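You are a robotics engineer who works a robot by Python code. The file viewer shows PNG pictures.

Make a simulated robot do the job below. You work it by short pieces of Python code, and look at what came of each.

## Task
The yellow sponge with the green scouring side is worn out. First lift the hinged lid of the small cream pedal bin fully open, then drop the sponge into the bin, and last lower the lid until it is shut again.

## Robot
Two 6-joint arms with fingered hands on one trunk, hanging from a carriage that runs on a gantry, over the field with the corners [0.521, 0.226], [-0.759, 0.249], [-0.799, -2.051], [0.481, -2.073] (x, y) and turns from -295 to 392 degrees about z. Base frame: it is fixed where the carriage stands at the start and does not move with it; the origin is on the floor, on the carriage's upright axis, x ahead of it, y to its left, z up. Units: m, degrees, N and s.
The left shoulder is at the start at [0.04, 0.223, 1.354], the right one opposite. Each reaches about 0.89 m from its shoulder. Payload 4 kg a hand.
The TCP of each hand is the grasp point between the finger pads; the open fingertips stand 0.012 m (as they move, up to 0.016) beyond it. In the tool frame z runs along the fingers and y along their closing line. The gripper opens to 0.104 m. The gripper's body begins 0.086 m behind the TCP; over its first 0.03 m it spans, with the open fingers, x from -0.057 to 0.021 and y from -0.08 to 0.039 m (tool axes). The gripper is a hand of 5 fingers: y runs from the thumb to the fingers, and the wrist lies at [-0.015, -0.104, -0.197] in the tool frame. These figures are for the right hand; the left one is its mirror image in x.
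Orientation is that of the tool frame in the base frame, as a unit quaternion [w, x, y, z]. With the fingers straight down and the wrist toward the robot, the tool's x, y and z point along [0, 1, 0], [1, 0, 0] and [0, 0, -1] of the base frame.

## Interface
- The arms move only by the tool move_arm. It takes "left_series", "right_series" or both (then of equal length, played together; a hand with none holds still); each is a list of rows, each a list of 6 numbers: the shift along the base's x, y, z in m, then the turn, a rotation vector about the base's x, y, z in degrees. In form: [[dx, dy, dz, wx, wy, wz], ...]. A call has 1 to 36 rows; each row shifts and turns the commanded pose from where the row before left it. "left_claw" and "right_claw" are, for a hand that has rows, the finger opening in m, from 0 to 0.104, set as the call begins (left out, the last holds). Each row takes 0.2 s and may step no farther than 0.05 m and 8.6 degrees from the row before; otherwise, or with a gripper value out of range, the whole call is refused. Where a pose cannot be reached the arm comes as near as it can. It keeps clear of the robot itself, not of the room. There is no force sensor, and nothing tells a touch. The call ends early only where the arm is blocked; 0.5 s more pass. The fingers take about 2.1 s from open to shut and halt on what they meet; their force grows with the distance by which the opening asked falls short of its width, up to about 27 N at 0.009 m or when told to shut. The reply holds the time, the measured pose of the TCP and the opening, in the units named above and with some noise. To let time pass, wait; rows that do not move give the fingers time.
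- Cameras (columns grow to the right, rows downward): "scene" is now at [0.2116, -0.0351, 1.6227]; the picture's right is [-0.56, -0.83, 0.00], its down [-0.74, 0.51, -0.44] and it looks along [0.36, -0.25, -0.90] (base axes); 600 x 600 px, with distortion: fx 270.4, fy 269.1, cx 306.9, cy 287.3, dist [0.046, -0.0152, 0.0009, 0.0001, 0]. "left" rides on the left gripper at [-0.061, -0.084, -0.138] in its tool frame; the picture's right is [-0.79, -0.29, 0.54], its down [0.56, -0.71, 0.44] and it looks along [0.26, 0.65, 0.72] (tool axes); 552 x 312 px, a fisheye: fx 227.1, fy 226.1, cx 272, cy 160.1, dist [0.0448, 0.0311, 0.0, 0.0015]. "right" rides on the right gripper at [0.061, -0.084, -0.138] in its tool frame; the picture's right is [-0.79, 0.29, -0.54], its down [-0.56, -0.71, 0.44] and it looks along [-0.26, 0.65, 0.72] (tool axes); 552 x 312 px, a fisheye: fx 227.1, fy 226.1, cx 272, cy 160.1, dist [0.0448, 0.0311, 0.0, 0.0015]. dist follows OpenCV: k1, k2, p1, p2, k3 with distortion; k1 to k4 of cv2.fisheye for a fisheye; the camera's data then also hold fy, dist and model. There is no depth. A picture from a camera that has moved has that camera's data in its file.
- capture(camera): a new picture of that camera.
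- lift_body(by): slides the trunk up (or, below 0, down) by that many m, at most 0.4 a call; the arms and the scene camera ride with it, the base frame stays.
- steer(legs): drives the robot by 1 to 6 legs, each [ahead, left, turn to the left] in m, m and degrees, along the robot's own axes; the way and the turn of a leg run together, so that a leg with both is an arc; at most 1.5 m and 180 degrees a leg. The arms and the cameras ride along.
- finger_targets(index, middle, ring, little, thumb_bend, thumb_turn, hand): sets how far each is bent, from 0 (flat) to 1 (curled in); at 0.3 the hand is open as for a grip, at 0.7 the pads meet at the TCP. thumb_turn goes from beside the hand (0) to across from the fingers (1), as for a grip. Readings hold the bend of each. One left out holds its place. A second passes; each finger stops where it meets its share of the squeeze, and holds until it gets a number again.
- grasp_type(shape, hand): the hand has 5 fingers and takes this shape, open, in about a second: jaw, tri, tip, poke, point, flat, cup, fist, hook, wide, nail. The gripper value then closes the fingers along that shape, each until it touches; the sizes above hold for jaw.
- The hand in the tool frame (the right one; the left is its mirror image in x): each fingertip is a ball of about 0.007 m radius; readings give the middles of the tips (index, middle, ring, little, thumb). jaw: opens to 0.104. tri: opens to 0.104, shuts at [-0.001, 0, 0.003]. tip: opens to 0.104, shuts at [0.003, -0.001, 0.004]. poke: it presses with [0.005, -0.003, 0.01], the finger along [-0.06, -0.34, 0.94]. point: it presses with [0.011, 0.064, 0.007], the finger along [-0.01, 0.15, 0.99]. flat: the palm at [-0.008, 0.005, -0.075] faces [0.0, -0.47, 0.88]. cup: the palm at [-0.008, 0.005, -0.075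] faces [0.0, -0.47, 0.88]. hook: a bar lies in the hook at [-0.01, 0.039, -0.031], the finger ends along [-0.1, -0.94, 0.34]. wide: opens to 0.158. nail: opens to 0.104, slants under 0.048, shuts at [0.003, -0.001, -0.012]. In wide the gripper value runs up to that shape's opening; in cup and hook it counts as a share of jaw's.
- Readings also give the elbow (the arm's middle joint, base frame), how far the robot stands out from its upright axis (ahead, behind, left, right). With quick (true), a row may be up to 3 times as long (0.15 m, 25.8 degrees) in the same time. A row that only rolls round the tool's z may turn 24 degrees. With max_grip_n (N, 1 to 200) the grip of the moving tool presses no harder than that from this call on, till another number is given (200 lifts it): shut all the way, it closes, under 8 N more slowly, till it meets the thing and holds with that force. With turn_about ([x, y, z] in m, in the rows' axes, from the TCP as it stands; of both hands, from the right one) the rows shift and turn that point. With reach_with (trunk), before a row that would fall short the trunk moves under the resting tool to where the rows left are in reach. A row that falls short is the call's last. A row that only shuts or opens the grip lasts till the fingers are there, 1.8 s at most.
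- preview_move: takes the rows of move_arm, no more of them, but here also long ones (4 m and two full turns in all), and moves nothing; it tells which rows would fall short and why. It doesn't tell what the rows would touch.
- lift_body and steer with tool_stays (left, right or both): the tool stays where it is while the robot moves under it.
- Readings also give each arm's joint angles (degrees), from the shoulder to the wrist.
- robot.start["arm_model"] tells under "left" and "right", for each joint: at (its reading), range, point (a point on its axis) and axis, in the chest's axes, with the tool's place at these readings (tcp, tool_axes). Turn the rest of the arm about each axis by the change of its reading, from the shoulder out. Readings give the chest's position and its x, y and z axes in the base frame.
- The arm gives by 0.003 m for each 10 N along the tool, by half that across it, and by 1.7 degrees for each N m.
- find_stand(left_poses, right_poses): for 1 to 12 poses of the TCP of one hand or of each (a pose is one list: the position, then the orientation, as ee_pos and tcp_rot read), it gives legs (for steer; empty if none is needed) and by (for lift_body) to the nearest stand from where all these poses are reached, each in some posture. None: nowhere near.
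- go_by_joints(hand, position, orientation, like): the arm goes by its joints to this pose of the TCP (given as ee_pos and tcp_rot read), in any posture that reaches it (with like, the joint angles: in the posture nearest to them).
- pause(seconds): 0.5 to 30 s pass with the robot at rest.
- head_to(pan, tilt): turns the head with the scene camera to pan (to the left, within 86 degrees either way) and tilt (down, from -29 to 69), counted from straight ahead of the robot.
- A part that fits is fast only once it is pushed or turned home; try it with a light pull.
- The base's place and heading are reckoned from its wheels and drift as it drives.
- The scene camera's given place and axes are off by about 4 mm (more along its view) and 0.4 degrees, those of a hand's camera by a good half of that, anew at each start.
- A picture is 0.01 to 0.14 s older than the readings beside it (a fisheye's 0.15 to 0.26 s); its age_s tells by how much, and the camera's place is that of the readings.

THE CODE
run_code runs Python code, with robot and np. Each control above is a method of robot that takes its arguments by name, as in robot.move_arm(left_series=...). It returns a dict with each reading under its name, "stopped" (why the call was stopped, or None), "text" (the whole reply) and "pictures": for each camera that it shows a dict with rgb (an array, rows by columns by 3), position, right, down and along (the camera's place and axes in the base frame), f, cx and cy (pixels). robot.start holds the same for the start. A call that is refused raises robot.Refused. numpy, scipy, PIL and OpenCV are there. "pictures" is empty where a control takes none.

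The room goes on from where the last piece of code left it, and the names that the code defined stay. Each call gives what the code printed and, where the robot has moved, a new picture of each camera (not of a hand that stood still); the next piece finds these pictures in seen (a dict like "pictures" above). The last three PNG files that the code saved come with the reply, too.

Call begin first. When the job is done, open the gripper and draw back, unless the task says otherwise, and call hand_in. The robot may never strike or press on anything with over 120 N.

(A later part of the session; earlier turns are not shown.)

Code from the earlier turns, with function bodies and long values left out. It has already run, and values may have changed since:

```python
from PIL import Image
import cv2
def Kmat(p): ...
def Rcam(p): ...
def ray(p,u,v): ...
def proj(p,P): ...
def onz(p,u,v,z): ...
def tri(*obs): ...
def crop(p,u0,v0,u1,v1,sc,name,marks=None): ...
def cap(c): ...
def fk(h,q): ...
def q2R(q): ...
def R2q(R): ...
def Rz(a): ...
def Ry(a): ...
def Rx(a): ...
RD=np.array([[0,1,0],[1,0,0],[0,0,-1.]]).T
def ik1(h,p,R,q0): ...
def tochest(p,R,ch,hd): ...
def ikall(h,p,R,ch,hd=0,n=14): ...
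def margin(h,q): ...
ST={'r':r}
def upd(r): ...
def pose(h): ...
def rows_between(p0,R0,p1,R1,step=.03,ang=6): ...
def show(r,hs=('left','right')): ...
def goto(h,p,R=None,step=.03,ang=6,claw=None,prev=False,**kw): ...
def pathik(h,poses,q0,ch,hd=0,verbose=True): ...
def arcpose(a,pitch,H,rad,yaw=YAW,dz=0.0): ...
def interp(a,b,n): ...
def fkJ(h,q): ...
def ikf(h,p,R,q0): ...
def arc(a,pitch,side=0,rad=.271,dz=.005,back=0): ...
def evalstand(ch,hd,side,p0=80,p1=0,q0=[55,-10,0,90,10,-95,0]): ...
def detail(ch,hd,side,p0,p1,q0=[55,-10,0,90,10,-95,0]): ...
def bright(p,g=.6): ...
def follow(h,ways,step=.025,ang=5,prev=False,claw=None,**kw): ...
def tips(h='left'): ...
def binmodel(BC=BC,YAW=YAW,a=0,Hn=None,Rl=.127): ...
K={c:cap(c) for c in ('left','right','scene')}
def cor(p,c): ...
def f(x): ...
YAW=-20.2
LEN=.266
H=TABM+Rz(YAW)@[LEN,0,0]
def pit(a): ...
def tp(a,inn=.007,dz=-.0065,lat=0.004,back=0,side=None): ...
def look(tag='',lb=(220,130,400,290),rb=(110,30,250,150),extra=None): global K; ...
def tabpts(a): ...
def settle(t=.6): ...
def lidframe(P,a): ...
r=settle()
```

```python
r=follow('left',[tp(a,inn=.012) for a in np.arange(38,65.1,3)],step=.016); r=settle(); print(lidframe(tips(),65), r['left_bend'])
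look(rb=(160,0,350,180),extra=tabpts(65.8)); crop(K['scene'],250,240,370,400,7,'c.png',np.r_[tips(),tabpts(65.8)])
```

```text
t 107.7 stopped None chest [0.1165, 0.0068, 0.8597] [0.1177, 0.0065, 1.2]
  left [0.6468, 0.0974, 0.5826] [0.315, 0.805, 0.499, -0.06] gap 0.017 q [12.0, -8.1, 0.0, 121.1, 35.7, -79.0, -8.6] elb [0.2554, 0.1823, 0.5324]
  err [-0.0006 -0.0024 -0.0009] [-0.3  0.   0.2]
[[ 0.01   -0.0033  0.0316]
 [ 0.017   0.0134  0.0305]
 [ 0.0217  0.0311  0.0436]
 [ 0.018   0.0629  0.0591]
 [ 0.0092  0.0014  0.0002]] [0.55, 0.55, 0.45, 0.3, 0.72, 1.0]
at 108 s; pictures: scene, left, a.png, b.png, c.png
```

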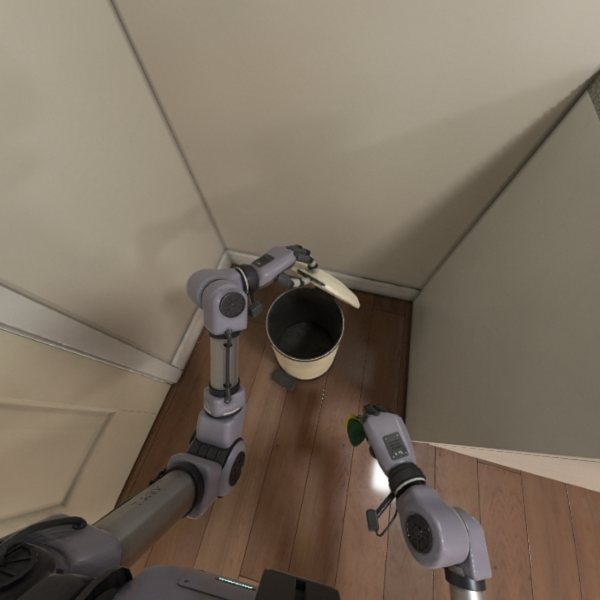

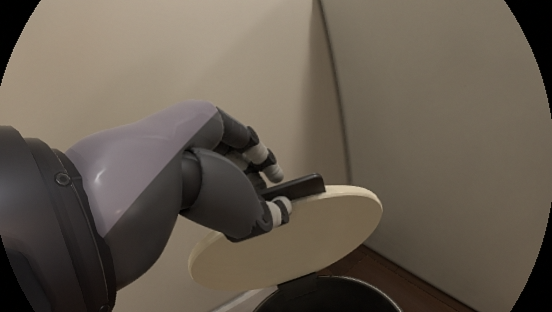

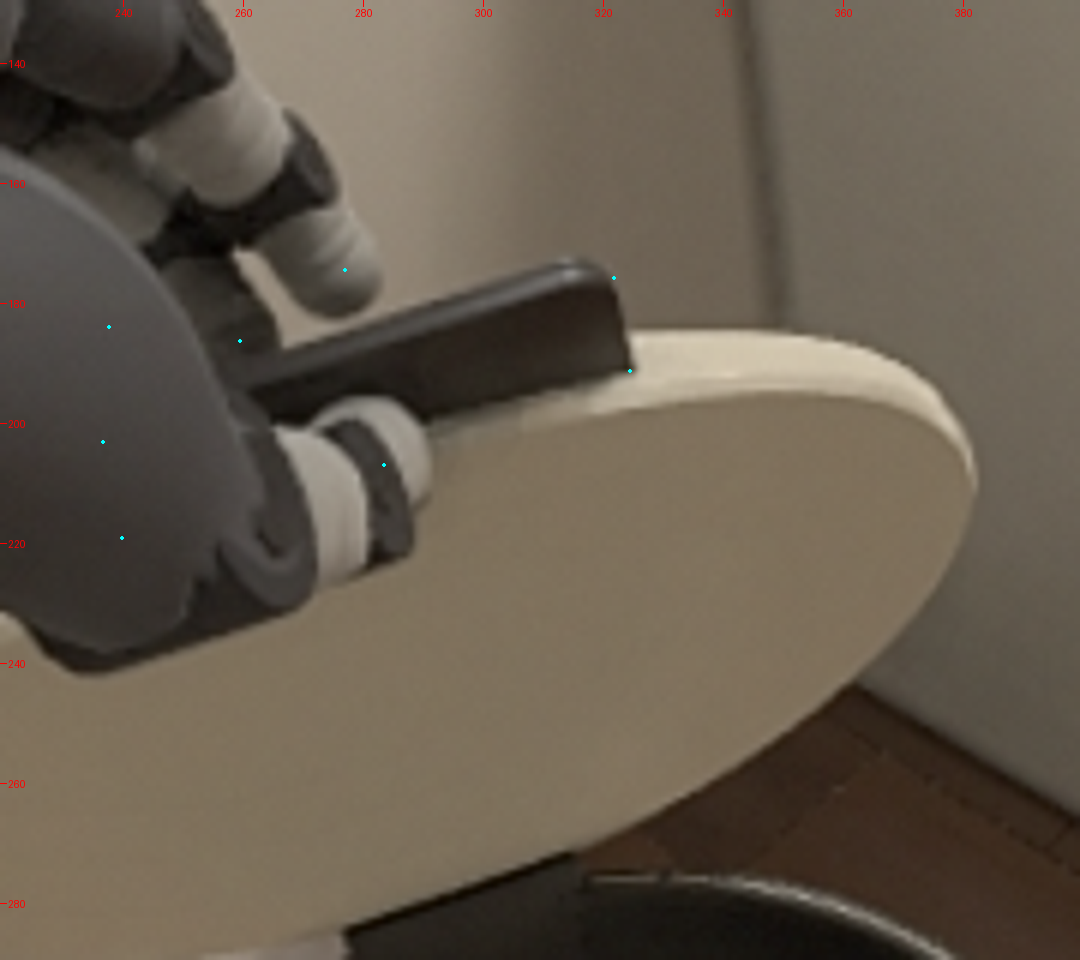

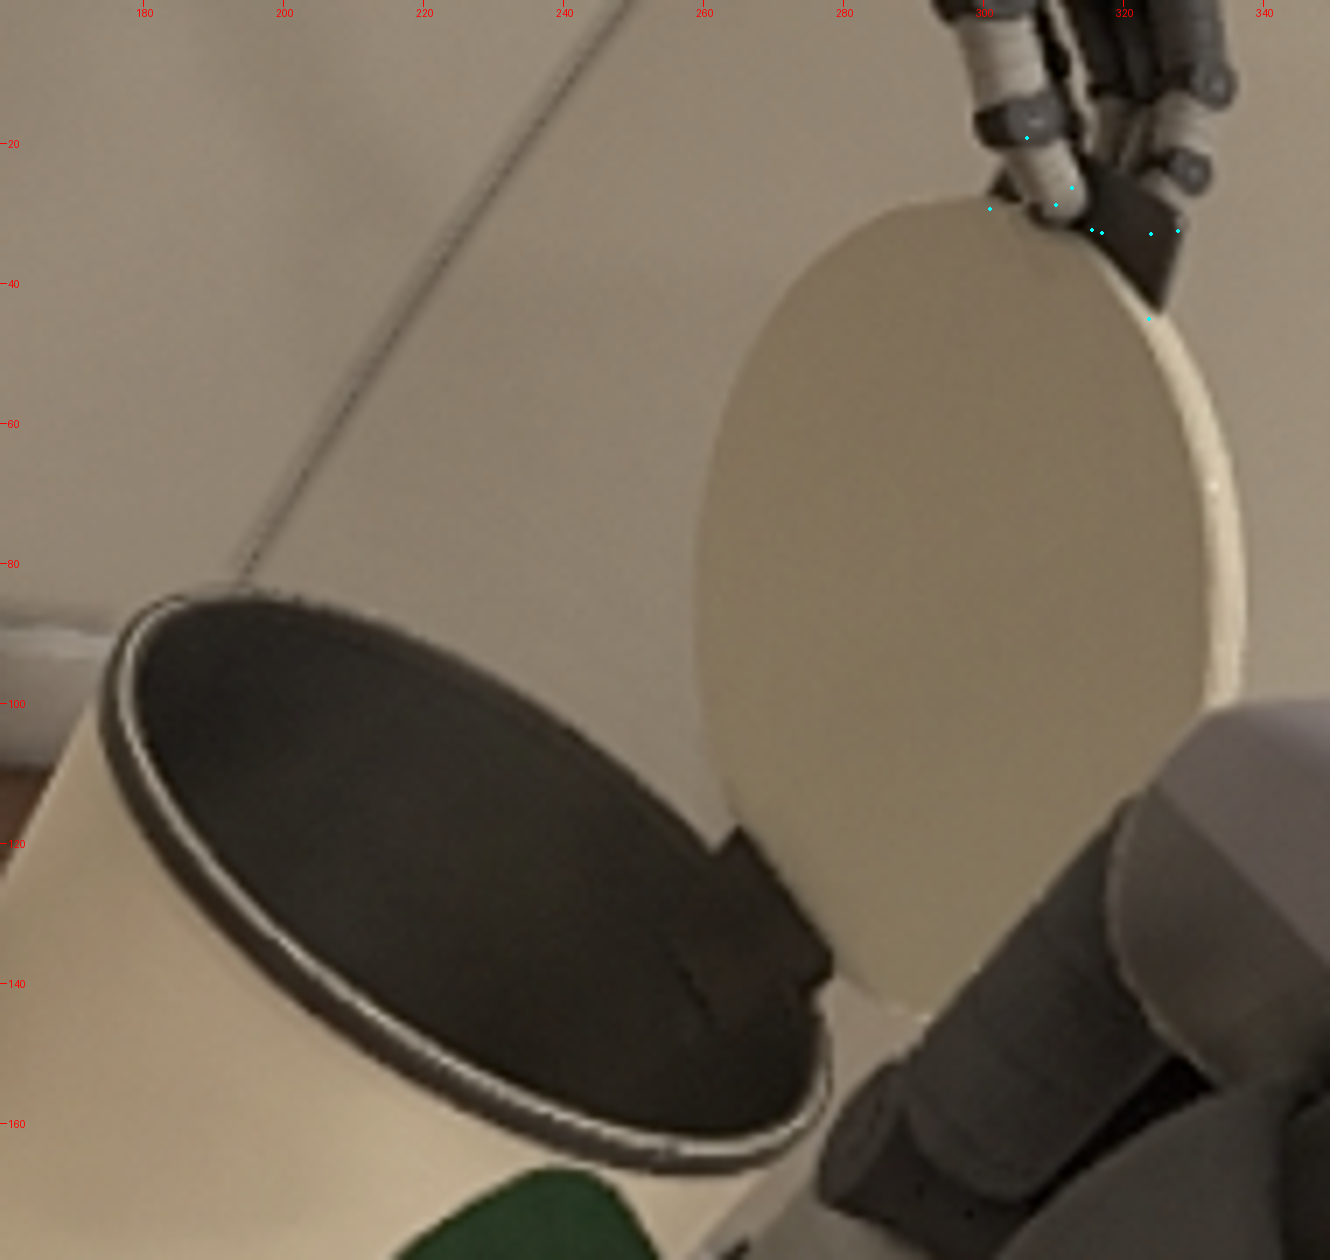

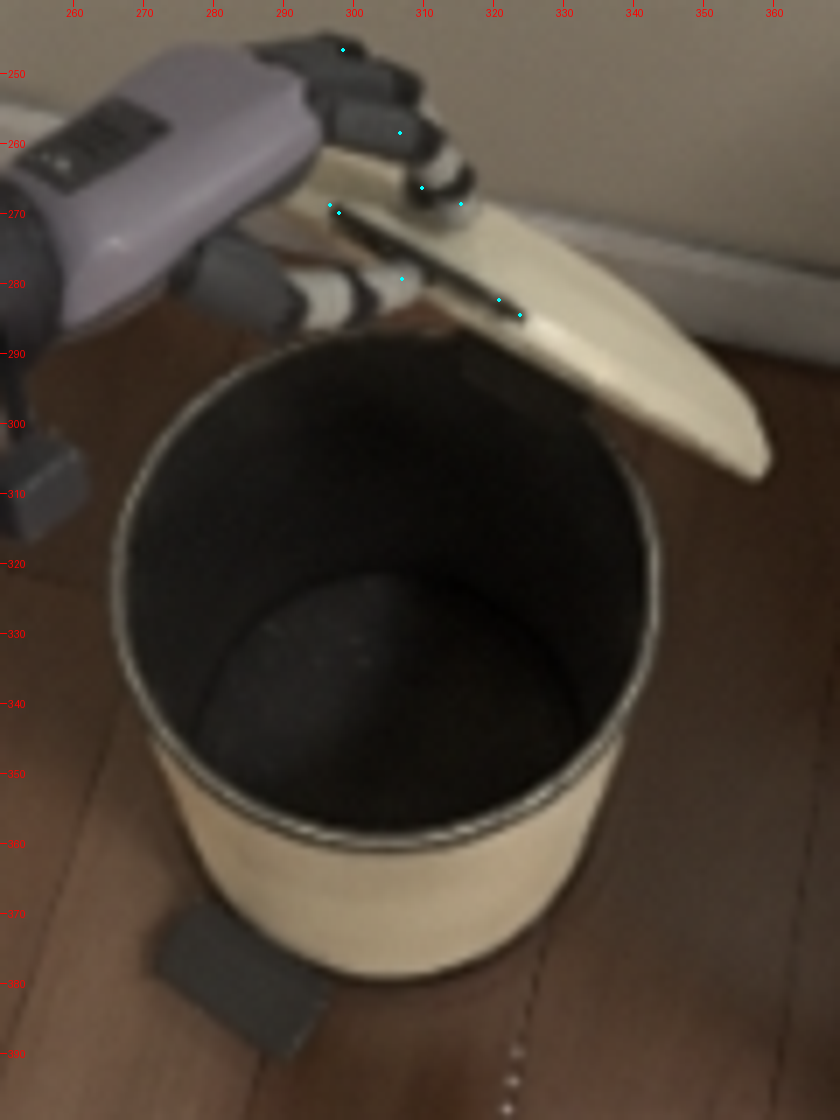

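```python
RIM=K['right']['rgb'].copy()
def rimshift():
    im=cap('right')['rgb']
    g=lambda x:cv2.cvtColor(x,cv2.COLOR_RGB2GRAY).astype(np.float32)
    def sh(u0,v0,u1,v1):
        a=g(RIM)[v0:v1,u0:u1]; b=g(im)[v0:v1,u0:u1]
        W=np.eye(2,3,dtype=np.float32)
        try: cv2.findTransformECC(a,b,W,cv2.MOTION_TRANSLATION,(3,60,1e-5),None,3)
        except Exception as e: return np.array([99,99.])
        return W[:,2]
    return sh(168,88,225,160)-sh(20,70,110,130)*0
for a in (71,76,80,84,88):
    r=follow('left',[tp(a,inn=.012)],step=.008); r=settle(.5); s_=rimshift()
    print(a,'rim',s_,'thumb',lidframe(tips(),a)[[0,1,4]].round(4).tolist(), r['left_bend'])
    if np.abs(s_).max()>.8: break
look(rb=(160,0,400,180),extra=tabpts(a+.8)); crop(K['scene'],250,210,380,400,6,'c.png',np.r_[tips(),tabpts(a+.8)])
```

```text
t 109.5 stopped None chest [0.1165, 0.0068, 0.8597] [0.1177, 0.0065, 1.2]
  left [0.6719, 0.0916, 0.5922] [0.274, 0.81, 0.512, -0.087] gap 0.0159 q [19.6, -10.4, 0.0, 115.2, 30.5, -85.2, -5.9] elb [0.291, 0.1725, 0.5495]
  err [ 0.0011  0.0004 -0.001 ] [ 0.3  0.2 -0.1]
71 rim [ 0.0919 -0.0624] thumb [[0.0113, -0.0007, 0.0323], [0.0182, 0.016, 0.0313], [0.0104, 0.0042, 0.0009]] [0.55, 0.55, 0.45, 0.3, 0.72, 1.0]
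t 110.9 stopped None chest [0.1165, 0.0067, 0.8597] [0.1177, 0.0065, 1.2]
  left [0.6936, 0.0825, 0.5999] [0.248, 0.809, 0.522, -0.107] gap 0.0158 q [25.1, -12.0, 0.0, 109.5, 27.3, -88.2, -4.2] elb [0.3242, 0.1594, 0.5688]
  err [ 0.0027 -0.0013  0.0007] [ 0.1 -0.3 -0. ]
76 rim [ 0.134  -0.0558] thumb [[0.0095, -0.0016, 0.0349], [0.0164, 0.0151, 0.0341], [0.0093, 0.0033, 0.0035]] [0.55, 0.55, 0.45, 0.3, 0.72, 1.0]
t 112.3 stopped None chest [0.1163, 0.0069, 0.8597] [0.1177, 0.0065, 1.2]
  left [0.7051, 0.0767, 0.6028] [0.222, 0.807, 0.531, -0.132] gap 0.0155 q [29.5, -12.7, 0.0, 104.4, 25.4, -90.9, -2.0] elb [0.3439, 0.1581, 0.5831]
  err [-0.0023 -0.0011  0.0001] [-0.2  0.5 -0.1]
80 rim [-0.0352 -0.0206] thumb [[0.009, -0.003, 0.0303], [0.016, 0.0136, 0.0294], [0.0093, 0.0029, 0.0001]] [0.55, 0.55, 0.45, 0.3, 0.72, 1.0]
t 113.8 stopped None chest [0.1165, 0.0069, 0.8597] [0.1177, 0.0065, 1.2]
  left [0.7246, 0.0738, 0.6049] [0.2, 0.806, 0.537, -0.147] gap 0.0155 q [34.1, -12.8, 0.0, 98.1, 24.1, -91.7, -0.9] elb [0.3651, 0.1586, 0.5993]
  err [ 0.0006  0.0021 -0.    ] [-0.3  0.  -0.2]
84 rim [ 0.0784 -0.0355] thumb [[0.0089, 0.0009, 0.0318], [0.0159, 0.0175, 0.0311], [0.0096, 0.0068, 0.0016]] [0.55, 0.55, 0.45, 0.3, 0.72, 1.0]
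t 115.4 stopped None chest [0.1159, 0.0059, 0.8605] [0.1177, 0.0065, 1.2]
  left [0.7411, 0.0663, 0.6062] [0.173, 0.803, 0.547, -0.163] gap 0.0155 q [38.5, -13.6, 0.0, 91.3, 21.7, -92.4, 0.4] elb [0.3856, 0.1565, 0.6157]
  err [0.0004 0.0008 0.0003] [0.1 0.1 0.1]
88 rim [ 0.0806 -0.083 ] thumb [[0.0084, -0.0003, 0.0323], [0.0153, 0.0164, 0.0315], [0.0092, 0.0055, 0.0021]] [0.55, 0.55, 0.45, 0.3, 0.72, 1.0]
at 116 s; pictures: scene, left, a.png, b.png, c.png
```

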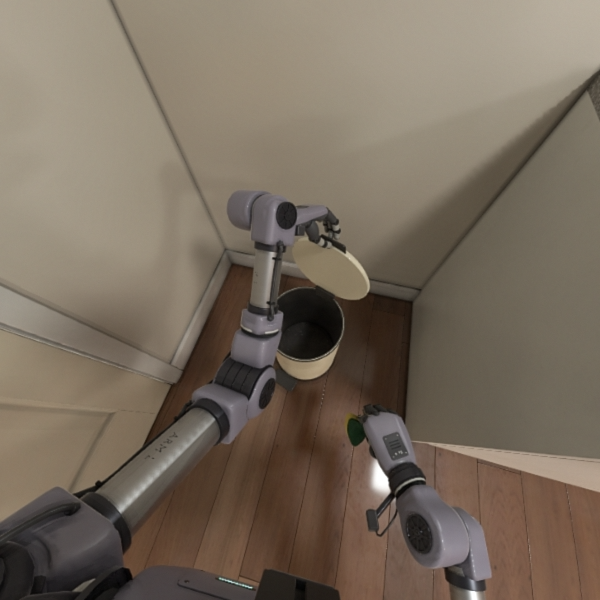

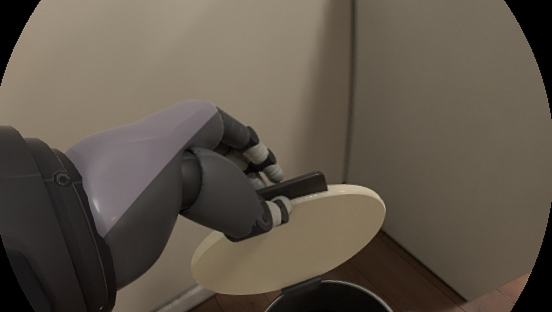

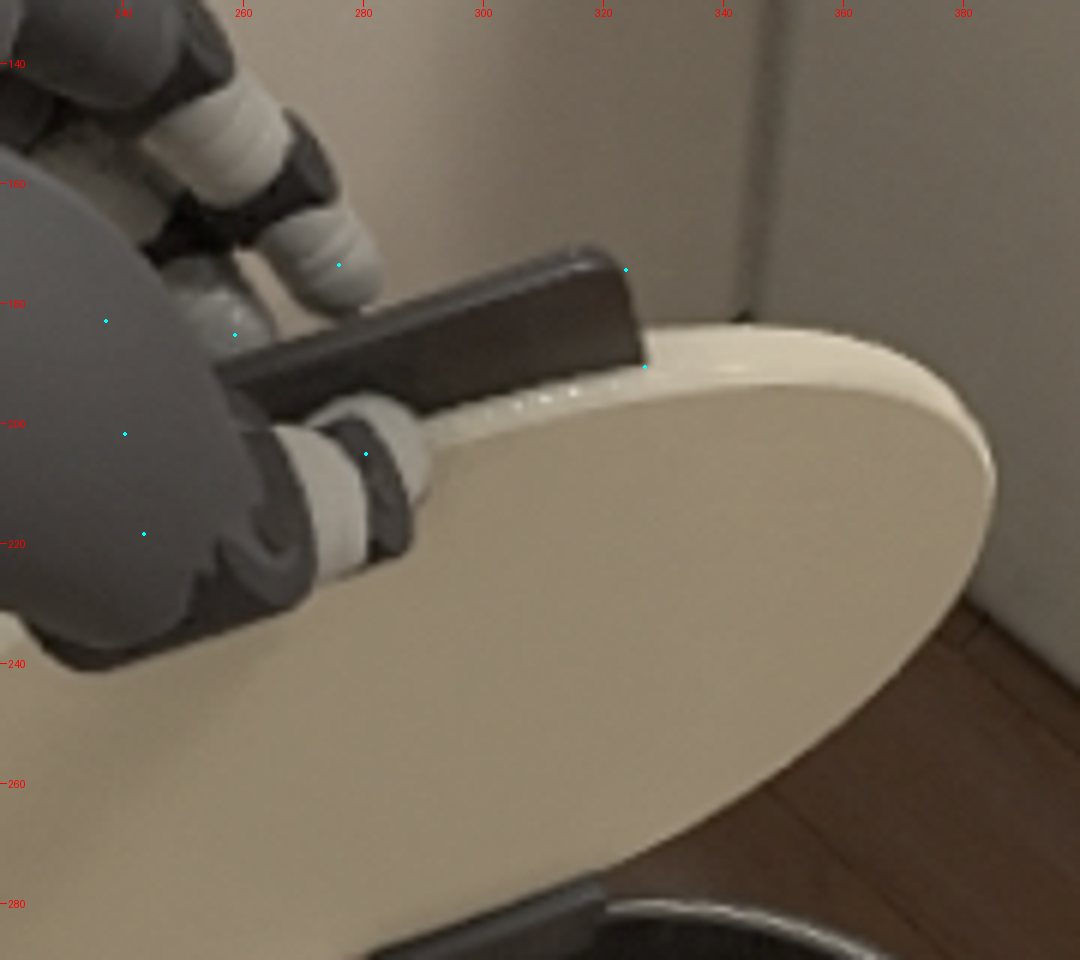

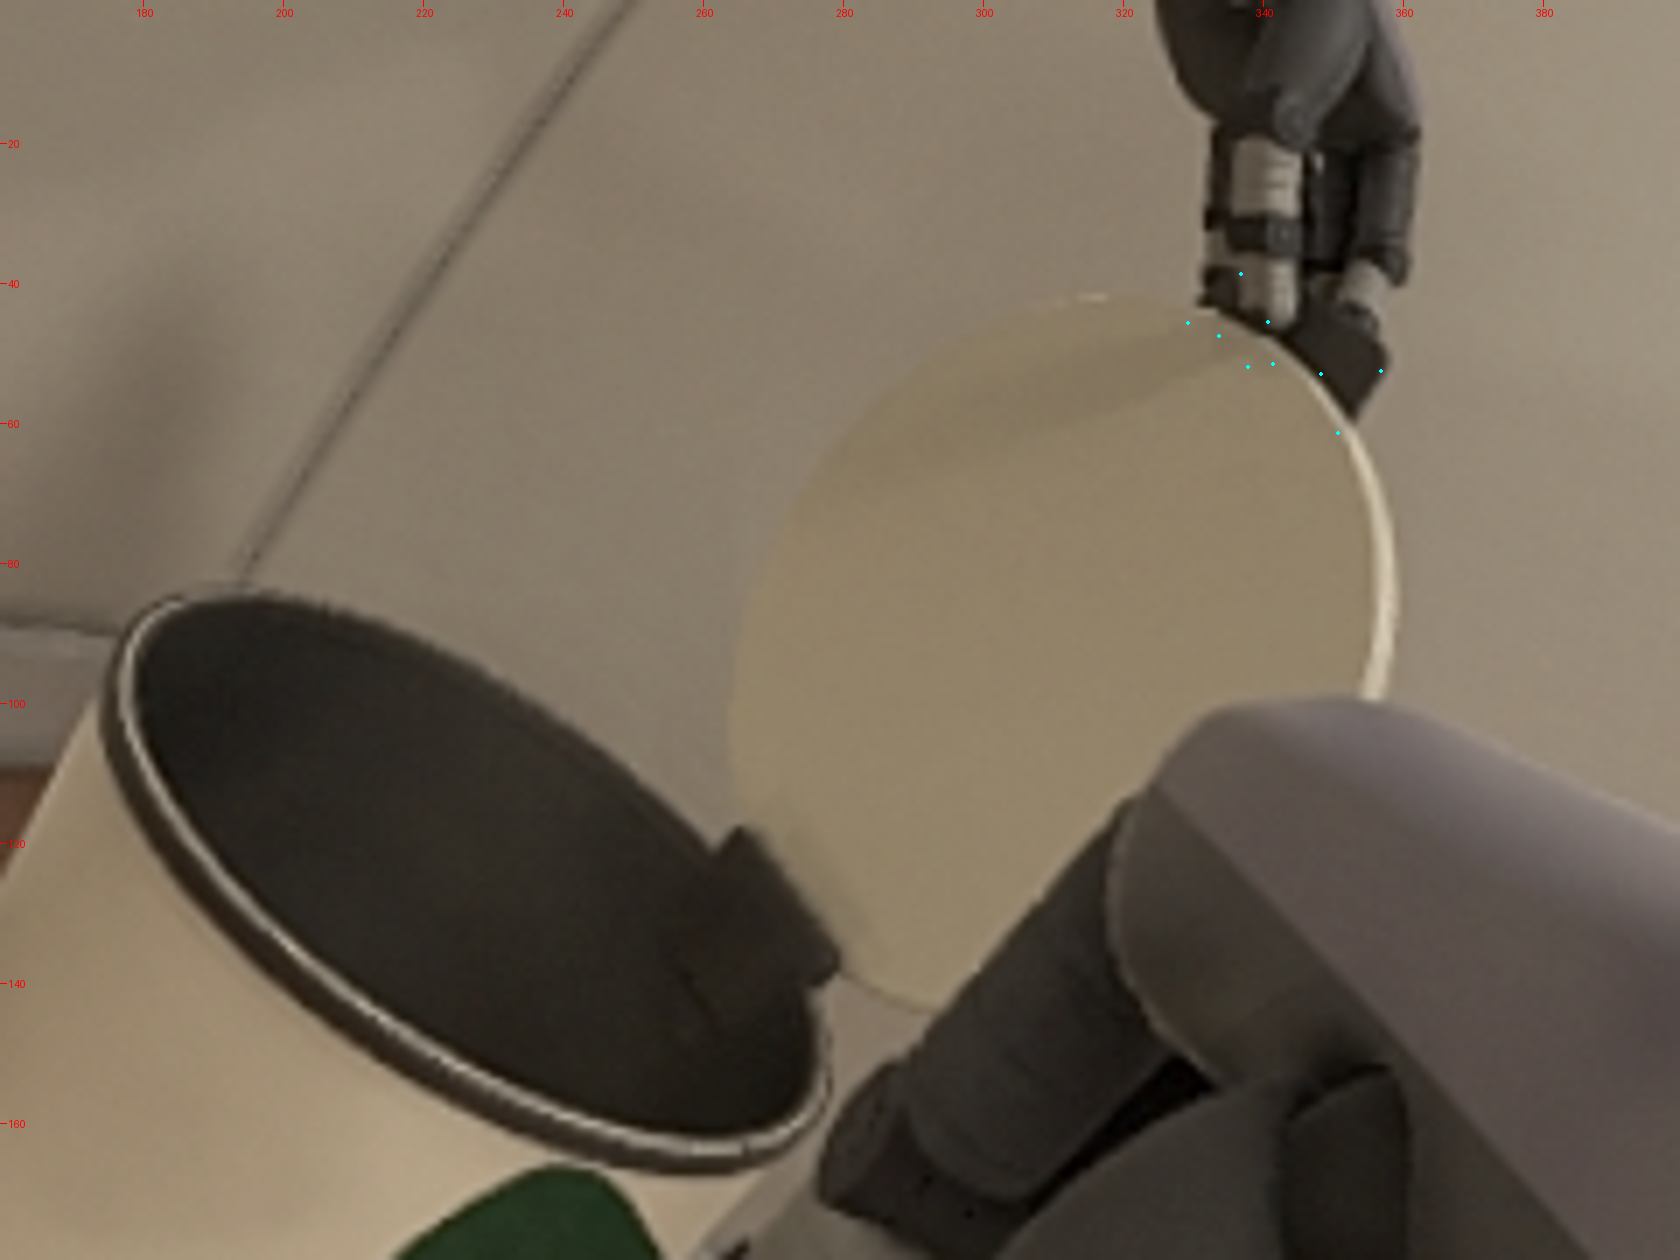

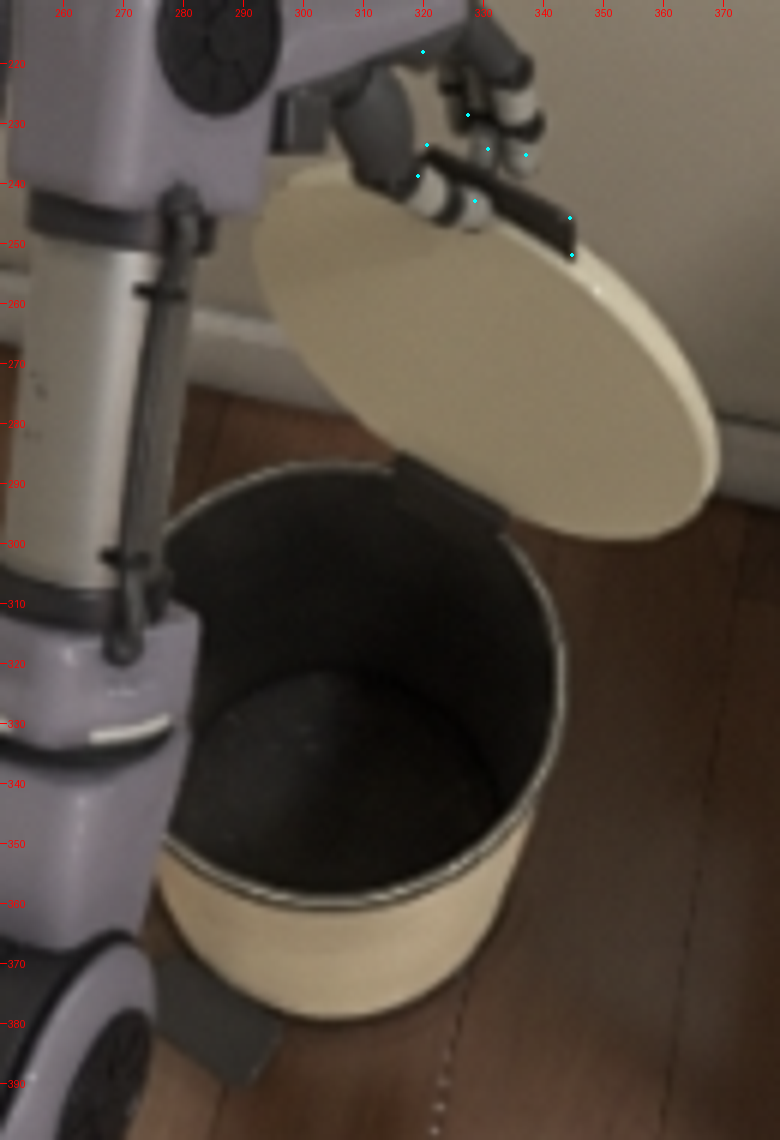

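```python
def pit(a): return 85-.9*a if a<90 else 4-.5*(a-90)
strip=[]
def step_to(a):
    r=follow('left',[tp(a,inn=.012)],step=.006); r=settle(.5); s_=rimshift()
    print(a,'rim',s_,'thumb',lidframe(tips(),a)[[0,1,4]].round(4).tolist(), r['left_bend'])
    l=cap('left')['rgb'][150:230,240:350]; sc=cap('scene')['rgb'][205:285,290:400]
    strip.append(np.vstack([l,sc])); return s_
for a in (91,94,97,100):
    s_=step_to(a)
    if np.abs(s_).max()>.5: break
im=Image.fromarray(np.hstack(strip)); im.resize((im.width*4,im.height*4),Image.BICUBIC).save('a.png')
```

```text
t 116.9 stopped None chest [0.1156, 0.0059, 0.8605] [0.1177, 0.0065, 1.2]
  left [0.7523, 0.0606, 0.6055] [0.159, 0.801, 0.55, -0.174] gap 0.0155 q [41.4, -13.8, 0.0, 86.3, 21.0, -91.8, 0.9] elb [0.3978, 0.1514, 0.6283]
  err [-0.001  -0.0003 -0.0004] [-0.1 -0.1  0. ]
91 rim [ 0.0113 -0.0094] thumb [[0.0086, -0.0019, 0.0314], [0.0156, 0.0147, 0.0307], [0.0099, 0.0039, 0.0012]] [0.55, 0.55, 0.45, 0.3, 0.72, 1.0]
t 118.3 stopped None chest [0.1152, 0.0077, 0.8591] [0.1177, 0.0065, 1.2]
  left [0.7646, 0.0572, 0.6049] [0.146, 0.799, 0.554, -0.182] gap 0.0171 q [44.6, -13.8, 0.0, 80.8, 20.8, -90.9, 1.3] elb [0.4093, 0.1517, 0.6413]
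  err [-0.0012  0.0009 -0.0005] [0.1 0.2 0.1]
94 rim [ 0.4202 -0.0277] thumb [[0.0079, -0.0008, 0.0306], [0.0149, 0.0159, 0.03], [0.0096, 0.0037, -0.0008]] [0.55, 0.55, 0.45, 0.3, 0.69, 1.0]
t 119.8 stopped None chest [0.1149, 0.0078, 0.8591] [0.1177, 0.0065, 1.2]
  left [0.7784, 0.0523, 0.6041] [0.138, 0.799, 0.553, -0.189] gap 0.0205 q [47.6, -13.6, 0.0, 75.1, 21.0, -89.2, 1.3] elb [0.4206, 0.156, 0.6551]
  err [ 0.0001  0.0006 -0.0001] [-0.1 -0.1 -0.3]
97 rim [ 4.5684 -0.9423] thumb [[0.0062, -0.0008, 0.0316], [0.0133, 0.0159, 0.0315], [0.0111, 0.0038, -0.005]] [0.55, 0.55, 0.45, 0.3, 0.67, 1.0]
at 120 s; pictures: scene, left, a.png
```

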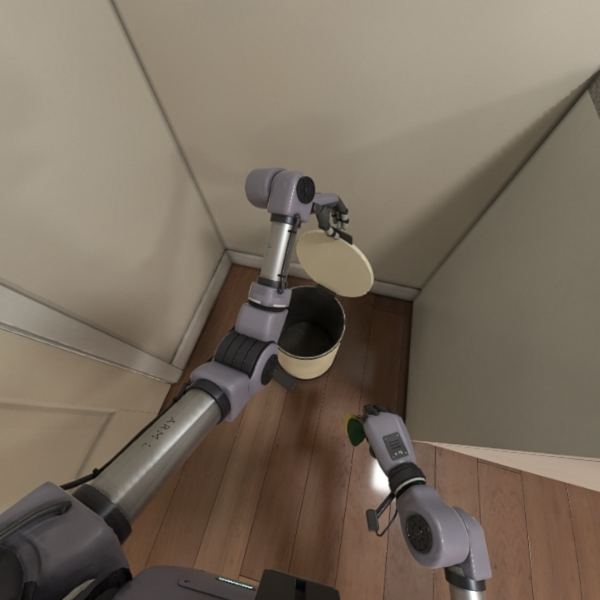

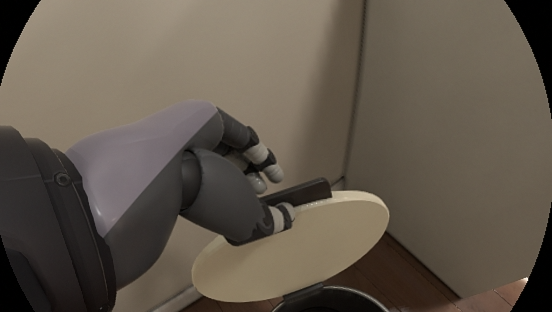

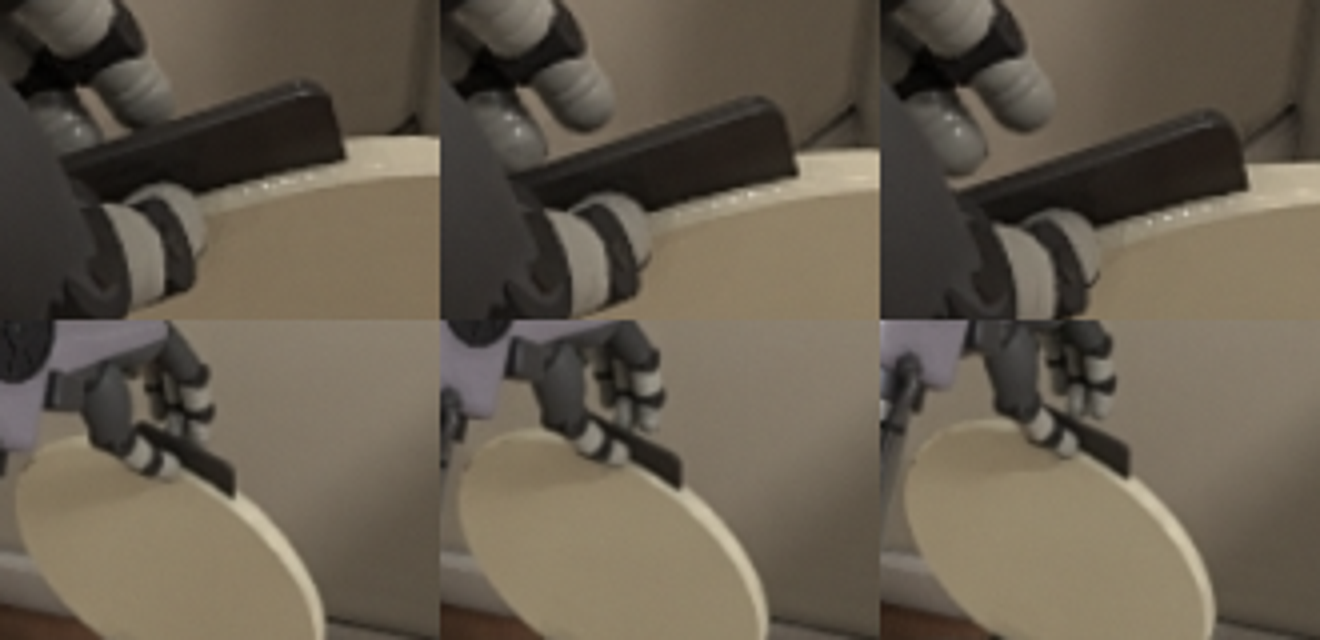

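```python
strip=[]
for a in (95.5,94,92.5,91.5): step_to(a)
im=Image.fromarray(np.hstack(strip)); im.resize((im.width*3,im.height*3),Image.BICUBIC).save('c.png')
look(rb=(160,0,400,180),extra=tabpts(95))
```

```text
t 121.1 stopped None chest [0.1147, 0.0081, 0.8591] [0.1177, 0.0066, 1.2]
  left [0.7712, 0.0548, 0.6042] [0.139, 0.799, 0.554, -0.188] gap 0.0212 q [46.4, -13.8, 0.0, 77.5, 20.7, -90.4, 1.5] elb [0.4164, 0.155, 0.6477]
  err [-0.0008  0.0008 -0.0007] [ 0.1  0.4 -0.1]
95.5 rim [ 1.4906 -1.2631] thumb [[0.0078, -0.0011, 0.0311], [0.0149, 0.0156, 0.0307], [0.0118, 0.0045, -0.0049]] [0.55, 0.55, 0.45, 0.3, 0.67, 1.0]
t 122.5 stopped None chest [0.1152, 0.0078, 0.8591] [0.1177, 0.0065, 1.2]
  left [0.7664, 0.0556, 0.6058] [0.15, 0.799, 0.554, -0.178] gap 0.0187 q [44.4, -14.1, 0.0, 80.8, 20.4, -90.1, 1.1] elb [0.408, 0.1509, 0.645]
  err [ 0.0006 -0.0007  0.0004] [ 0.  -0.5  0.3]
94 rim [ 0.5372 -1.3617] thumb [[0.0063, -0.0018, 0.0329], [0.0133, 0.0149, 0.0324], [0.0091, 0.0035, -0.0017]] [0.55, 0.55, 0.45, 0.3, 0.68, 1.0]
t 123.7 stopped None chest [0.1156, 0.0075, 0.8591] [0.1177, 0.0065, 1.2]
  left [0.7613, 0.0573, 0.606] [0.151, 0.802, 0.55, -0.179] gap 0.0156 q [43.5, -13.9, 0.0, 82.7, 20.9, -91.2, 0.9] elb [0.4041, 0.1529, 0.6391]
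  err [ 0.0018 -0.0013  0.0002] [ 0.1  0.1 -0.3]
92.5 rim [ 0.1822 -1.3925] thumb [[0.0078, -0.0019, 0.0339], [0.0148, 0.0147, 0.0334], [0.0079, 0.0038, 0.0033]] [0.55, 0.55, 0.45, 0.3, 0.65, 1.0]
t 124.9 stopped None chest [0.1154, 0.0075, 0.8591] [0.1177, 0.0065, 1.2]
  left [0.7551, 0.0606, 0.6065] [0.157, 0.8, 0.552, -0.176] gap 0.0155 q [42.0, -13.9, 0.0, 85.4, 20.9, -91.8, 1.2] elb [0.4008, 0.1534, 0.6305]
  err [-0.0002  0.0005  0.0006] [-0.1  0.   0.2]
91.5 rim [ 0.1517 -1.3965] thumb [[0.0074, -0.0007, 0.0319], [0.0144, 0.0159, 0.0312], [0.0073, 0.0048, 0.0013]] [0.55, 0.55, 0.45, 0.3, 0.65, 1.0]
at 125 s; pictures: scene, left, c.png, a.png, b.png
```

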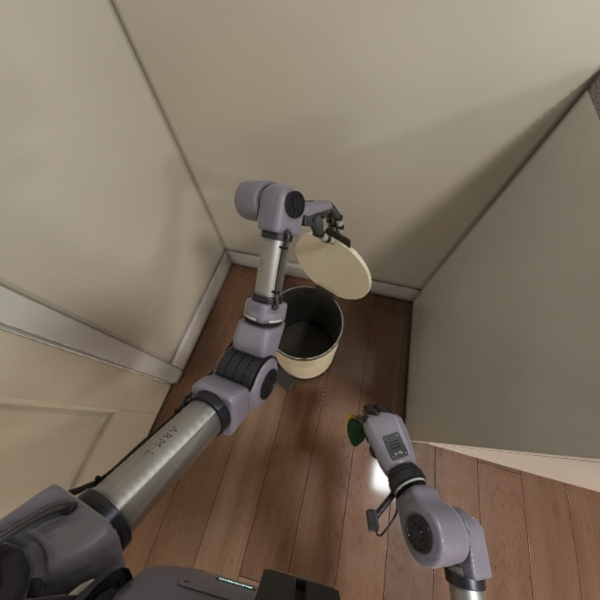

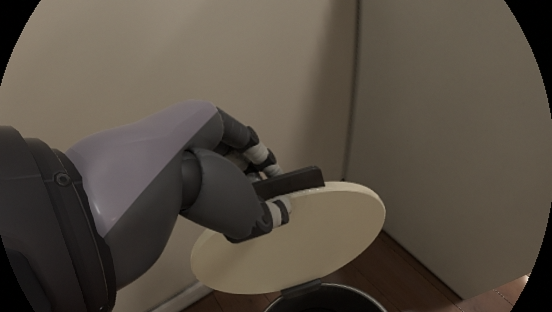

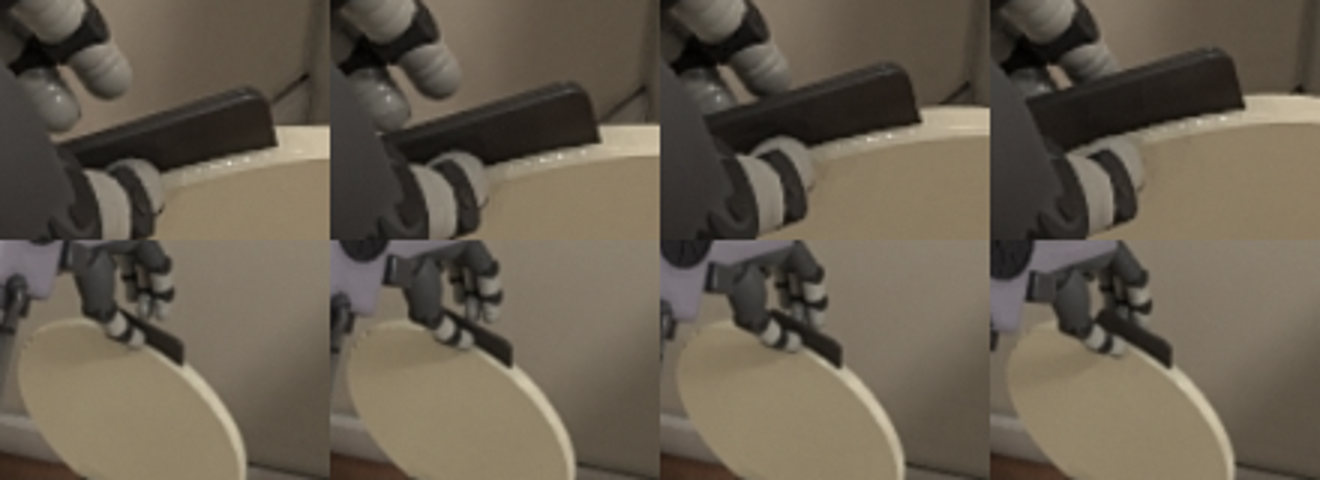

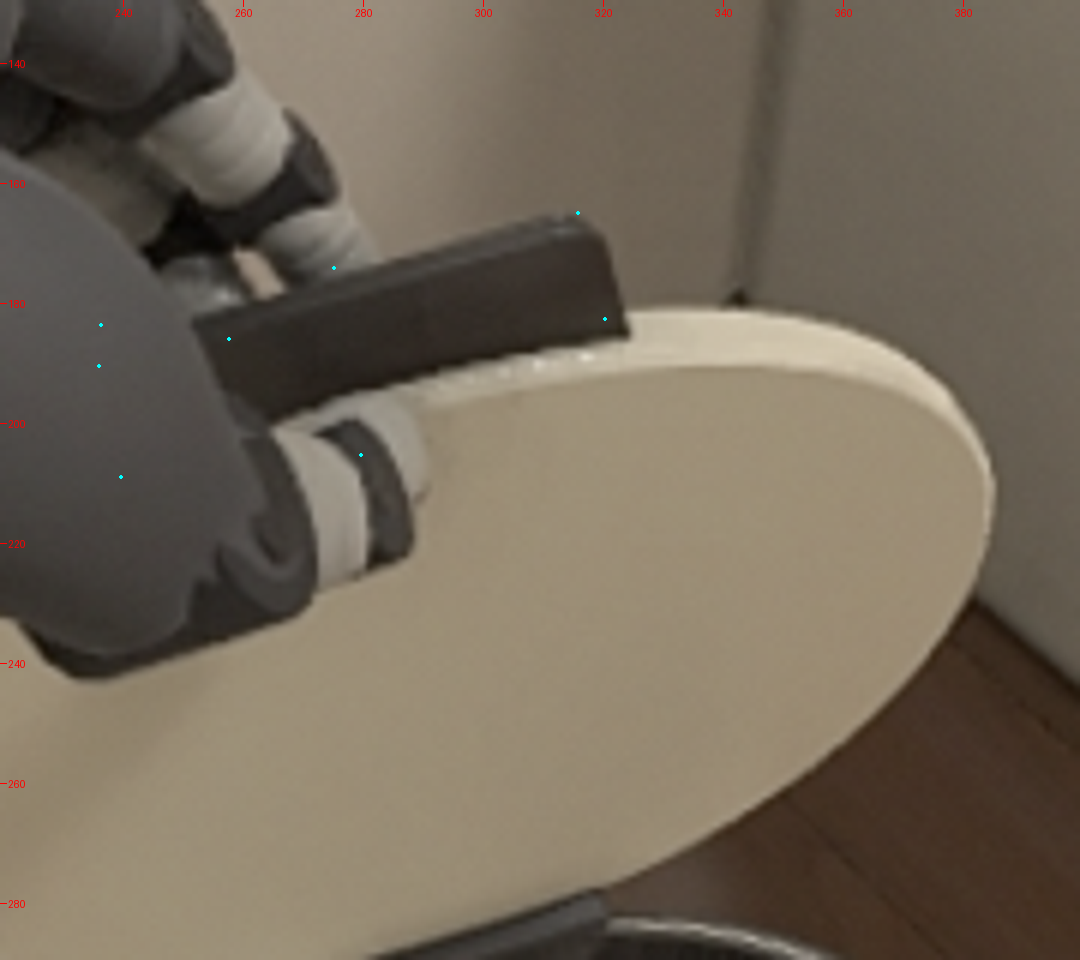

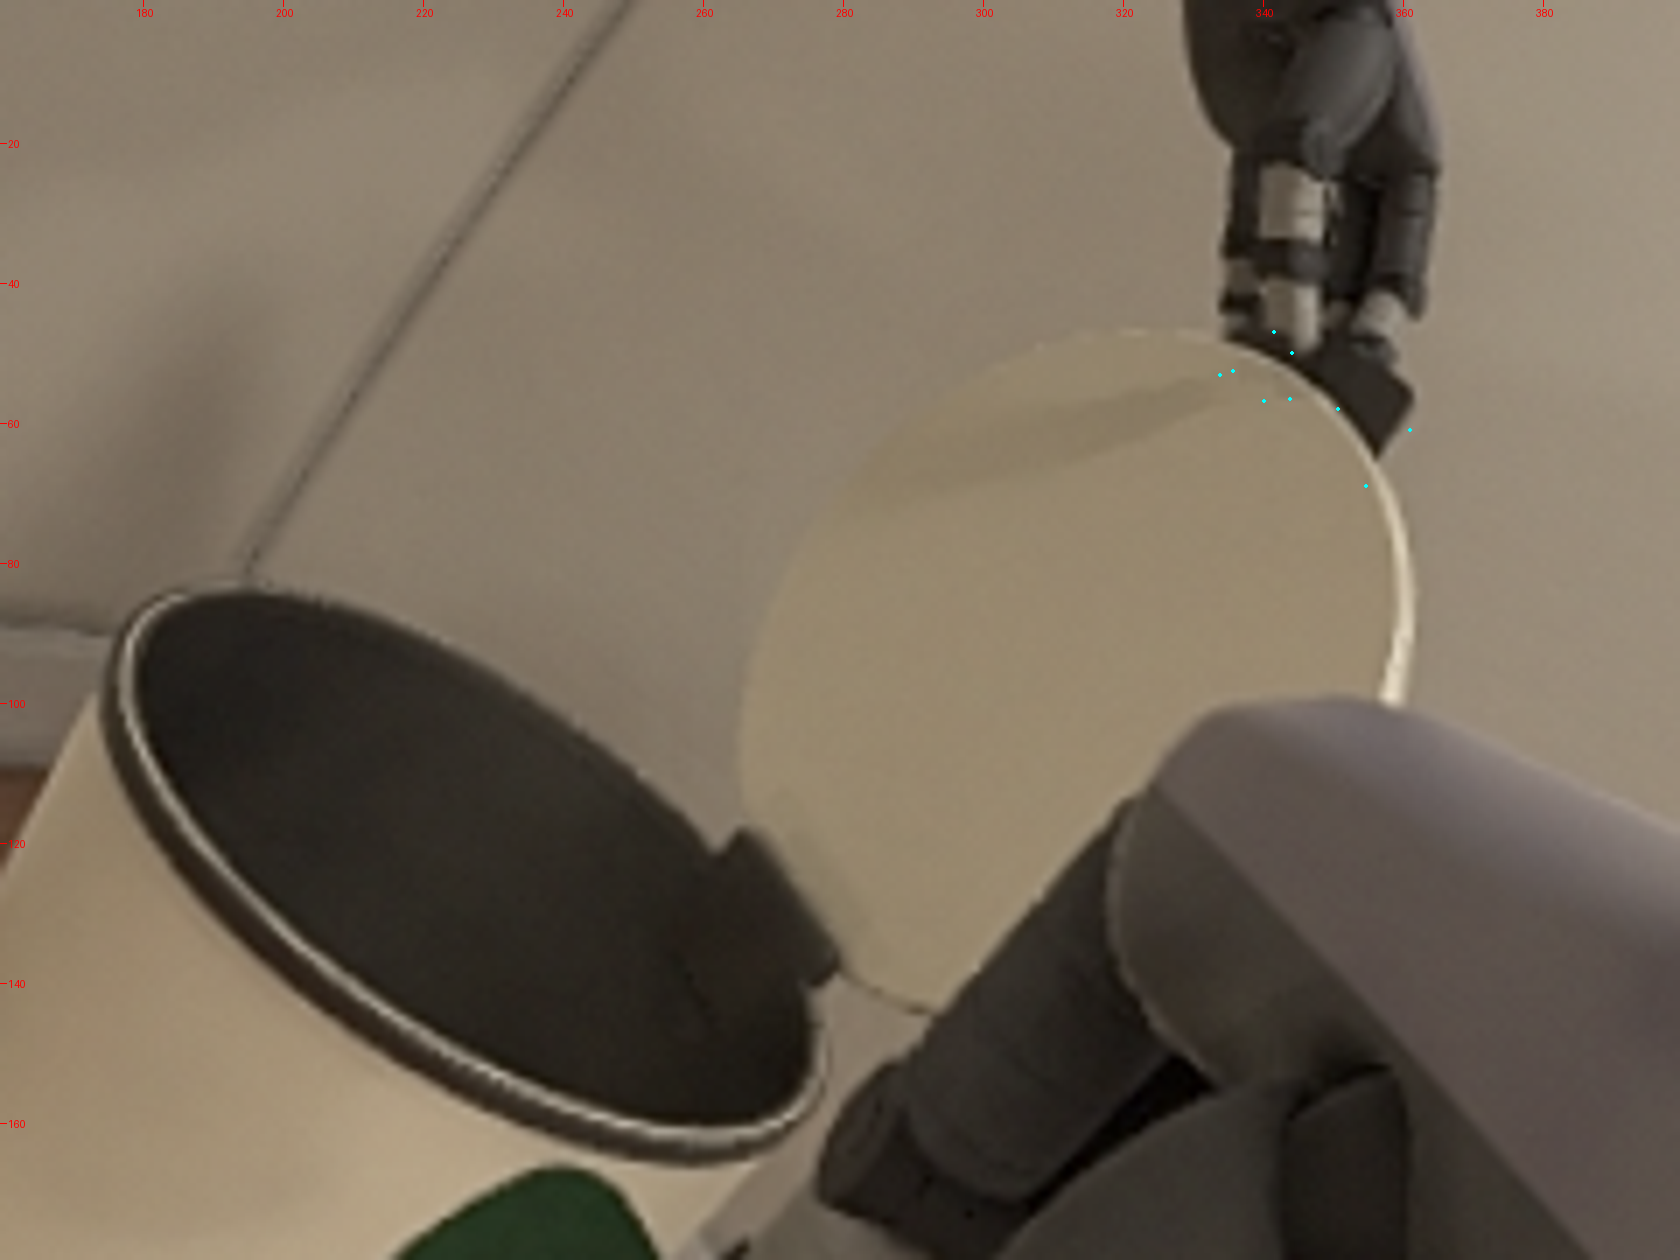

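```python
r=ST['r']; CH=np.array(r['chest position']); HD=r['robot x, y, heading'][2]
ks=K['scene']
BCN=np.array([.627,.102])
lidpts=np.array([H+Rz(YAW)@Ry(94)@np.array([-.125+rr*np.cos(t),rr*np.sin(t),0]) for t in np.linspace(0,6.283,40) for rr in (.125,.08)])
def armpts(h,q):
    P,R,pts=fk(h,q); W=lambda x:np.atleast_2d(x)@Rz(HD).T+CH
    a5=pts[5]-pts[4]; ax=fkJ(h,q)[2][3:,3]/.2; fe=pts[4]+ax*(a5@ax)
    sg=1 if h=='right' else -1
    cam=P+R@[.061*sg,-.084,-.138]
    segs=[(pts[1],pts[3],.06),(pts[3],fe,.055),(fe,pts[5],.055),(pts[5],P+R@[-.018*sg,-.01,-.08],.05),(cam,cam,.03),(P+R@[-.018*sg,0,-.08],P+R@[-.015*sg,0,-.02],.05)]
    return np.array([np.r_[W(a+(b-a)*t)[0],rad] for a,b,rad in segs for t in np.linspace(0,1,6)])
LP=armpts('left',r['left_joint angles'])
def clear(q):
    A=armpts('right',q)
    dl=(np.linalg.norm(A[:,None,:3]-LP[None,:,:3],axis=2)-A[:,None,3]-LP[None,:,3]).min()
    dd=(np.linalg.norm(A[:,None,:3]-lidpts[None],axis=2)-A[:,None,3]).min()
    dc=(np.hypot(np.maximum(0,.37-A[:,0]),np.maximum(0,A[:,1]+.32))-A[:,3]).min()
    return np.round([dl,dd,dc],3)
for yaw,pt in((55,20),(65,20),(65,30),(75,25)):
    drop=(np.array([.617,.095,.395]),Rz(yaw)@Ry(-pt)@RD)
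    mid=(np.array([.50,-.02,.45]),Rz(yaw-8)@Ry(-pt)@RD); ov=(np.array([.61,.09,.44]),drop[1])
    ps=interp(pose('right'),mid,4)+interp(mid,ov,4)[1:]+[drop]
    print(yaw,pt)
    for (q,e),(p,R) in zip(pathik('right',ps,r['right_joint angles'],CH,HD,False),ps): print(p,q.round(0),'%.3f'%e,'m%.0f'%margin('right',q),clear(q))
```

```text
55 20
[ 0.3897 -0.0963  0.439 ] [ -44.   12.    0.  132. -139.   34.  142.] 0.000 m12 [0.196 0.27  0.081]
[ 0.4265 -0.0709  0.4427] [ -34.    6.    0.  128. -138.   46.  136.] 0.000 m16 [0.171 0.228 0.056]
[ 0.4632 -0.0454  0.4463] [ -24.    1.    0.  124. -139.   56.  131.] 0.000 m20 [0.152 0.189 0.052]
[ 0.5  -0.02  0.45] [ -15.   -3.    0.  118. -140.   64.  127.] 0.000 m20 [0.141 0.152 0.068]
[0.5367 0.0167 0.4467] [  -8.  -10.    0.  110. -144.   67.  123.] 0.000 m13 [0.122 0.125 0.102]
[0.5733 0.0533 0.4433] [  -1.  -14.    0.  101. -147.   67.  120.] 0.000 m9 [0.102 0.102 0.136]
[0.61 0.09 0.44] [   6.  -17.    0.   90. -149.   65.  117.] 0.000 m6 [0.086 0.087 0.162]
[0.617 0.095 0.395] [   7.  -16.    0.   81. -145.   57.  112.] 0.000 m7 [0.109 0.072 0.16 ]
65 20
[ 0.3897 -0.0963  0.439 ] [ -44.   12.    0.  132. -139.   34.  142.] 0.000 m12 [0.196 0.27  0.081]
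[ 0.4265 -0.0709  0.4427] [ -33.    8.    0.  127. -135.   48.  133.] 0.000 m17 [0.172 0.227 0.047]
[ 0.4632 -0.0454  0.4463] [ -22.    4.    0.  122. -133.   60.  127.] 0.000 m22 [0.154 0.187 0.041]
[ 0.5  -0.02  0.45] [ -11.    0.    0.  114. -132.   70.  121.] 0.000 m23 [0.144 0.15  0.055]
[0.5367 0.0167 0.4467] [  -4.   -7.    0.  106. -137.   73.  117.] 0.000 m16 [0.132 0.123 0.091]
[0.5733 0.0533 0.4433] [   3.  -11.    0.   96. -141.   73.  114.] 0.000 m12 [0.12  0.101 0.123]
[0.61 0.09 0.44] [  11.  -15.    0.   85. -142.   71.  111.] 0.000 m8 [0.081 0.083 0.148]
[0.617 0.095 0.395] [  12.  -14.    0.   75. -139.   64.  105.] 0.000 m9 [0.105 0.071 0.147]
65 30
[ 0.3897 -0.0963  0.439 ] [ -44.   12.    0.  132. -139.   34.  142.] 0.000 m12 [0.196 0.27  0.081]
[ 0.4265 -0.0709  0.4427] [ -34.    8.    0.  125. -129.   43.  128.] 0.000 m19 [0.175 0.228 0.05 ]
[ 0.4632 -0.0454  0.4463] [ -24.    5.    0.  118. -122.   52.  118.] 0.000 m26 [0.16  0.188 0.037]
[ 0.5  -0.02  0.45] [ -14.    2.    0.  109. -118.   61.  110.] 0.000 m25 [0.152 0.151 0.047]
[0.5367 0.0167 0.4467] [  -7.   -5.    0.  102. -123.   64.  108.] 0.000 m18 [0.142 0.124 0.08 ]
[0.5733 0.0533 0.4433] [   0.   -9.    0.   93. -126.   65.  105.] 0.000 m14 [0.131 0.101 0.112]
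[0.61 0.09 0.44] [   8.  -13.    0.   82. -128.   64.  102.] 0.000 m10 [0.091 0.083 0.137]
[0.617 0.095 0.395] [  10.  -12.    0.   71. -124.   59.   94.] 0.000 m11 [0.114 0.071 0.138]
75 25
[ 0.3897 -0.0963  0.439 ] [ -44.   12.    0.  132. -139.   34.  142.] 0.000 m12 [0.196 0.27  0.081]
[ 0.4265 -0.0709  0.4427] [ -32.   10.    0.  125. -129.   47.  128.] 0.000 m19 [0.174 0.227 0.039]
[ 0.4632 -0.0454  0.4463] [ -20.    7.    0.  117. -123.   60.  119.] 0.000 m27 [0.159 0.186 0.029]
[ 0.5  -0.02  0.45] [  -8.    3.    0.  107. -120.   73.  110.] 0.000 m26 [0.15  0.148 0.039]
[0.5367 0.0167 0.4467] [  -1.   -3.    0.   99. -125.   76.  107.] 0.000 m20 [0.139 0.122 0.074]
[0.5733 0.0533 0.4433] [   7.   -8.    0.   89. -129.   76.  104.] 0.000 m15 [0.12  0.099 0.106]
[0.61 0.09 0.44] [  15.  -12.    0.   77. -131.   74.  101.] 0.000 m11 [0.081 0.073 0.13 ]
[0.617 0.095 0.395] [  16.  -11.    0.   66. -128.   68.   93.] 0.000 m12 [0.104 0.064 0.129]
at 125 s; pictures: none, as the robot has not moved
```

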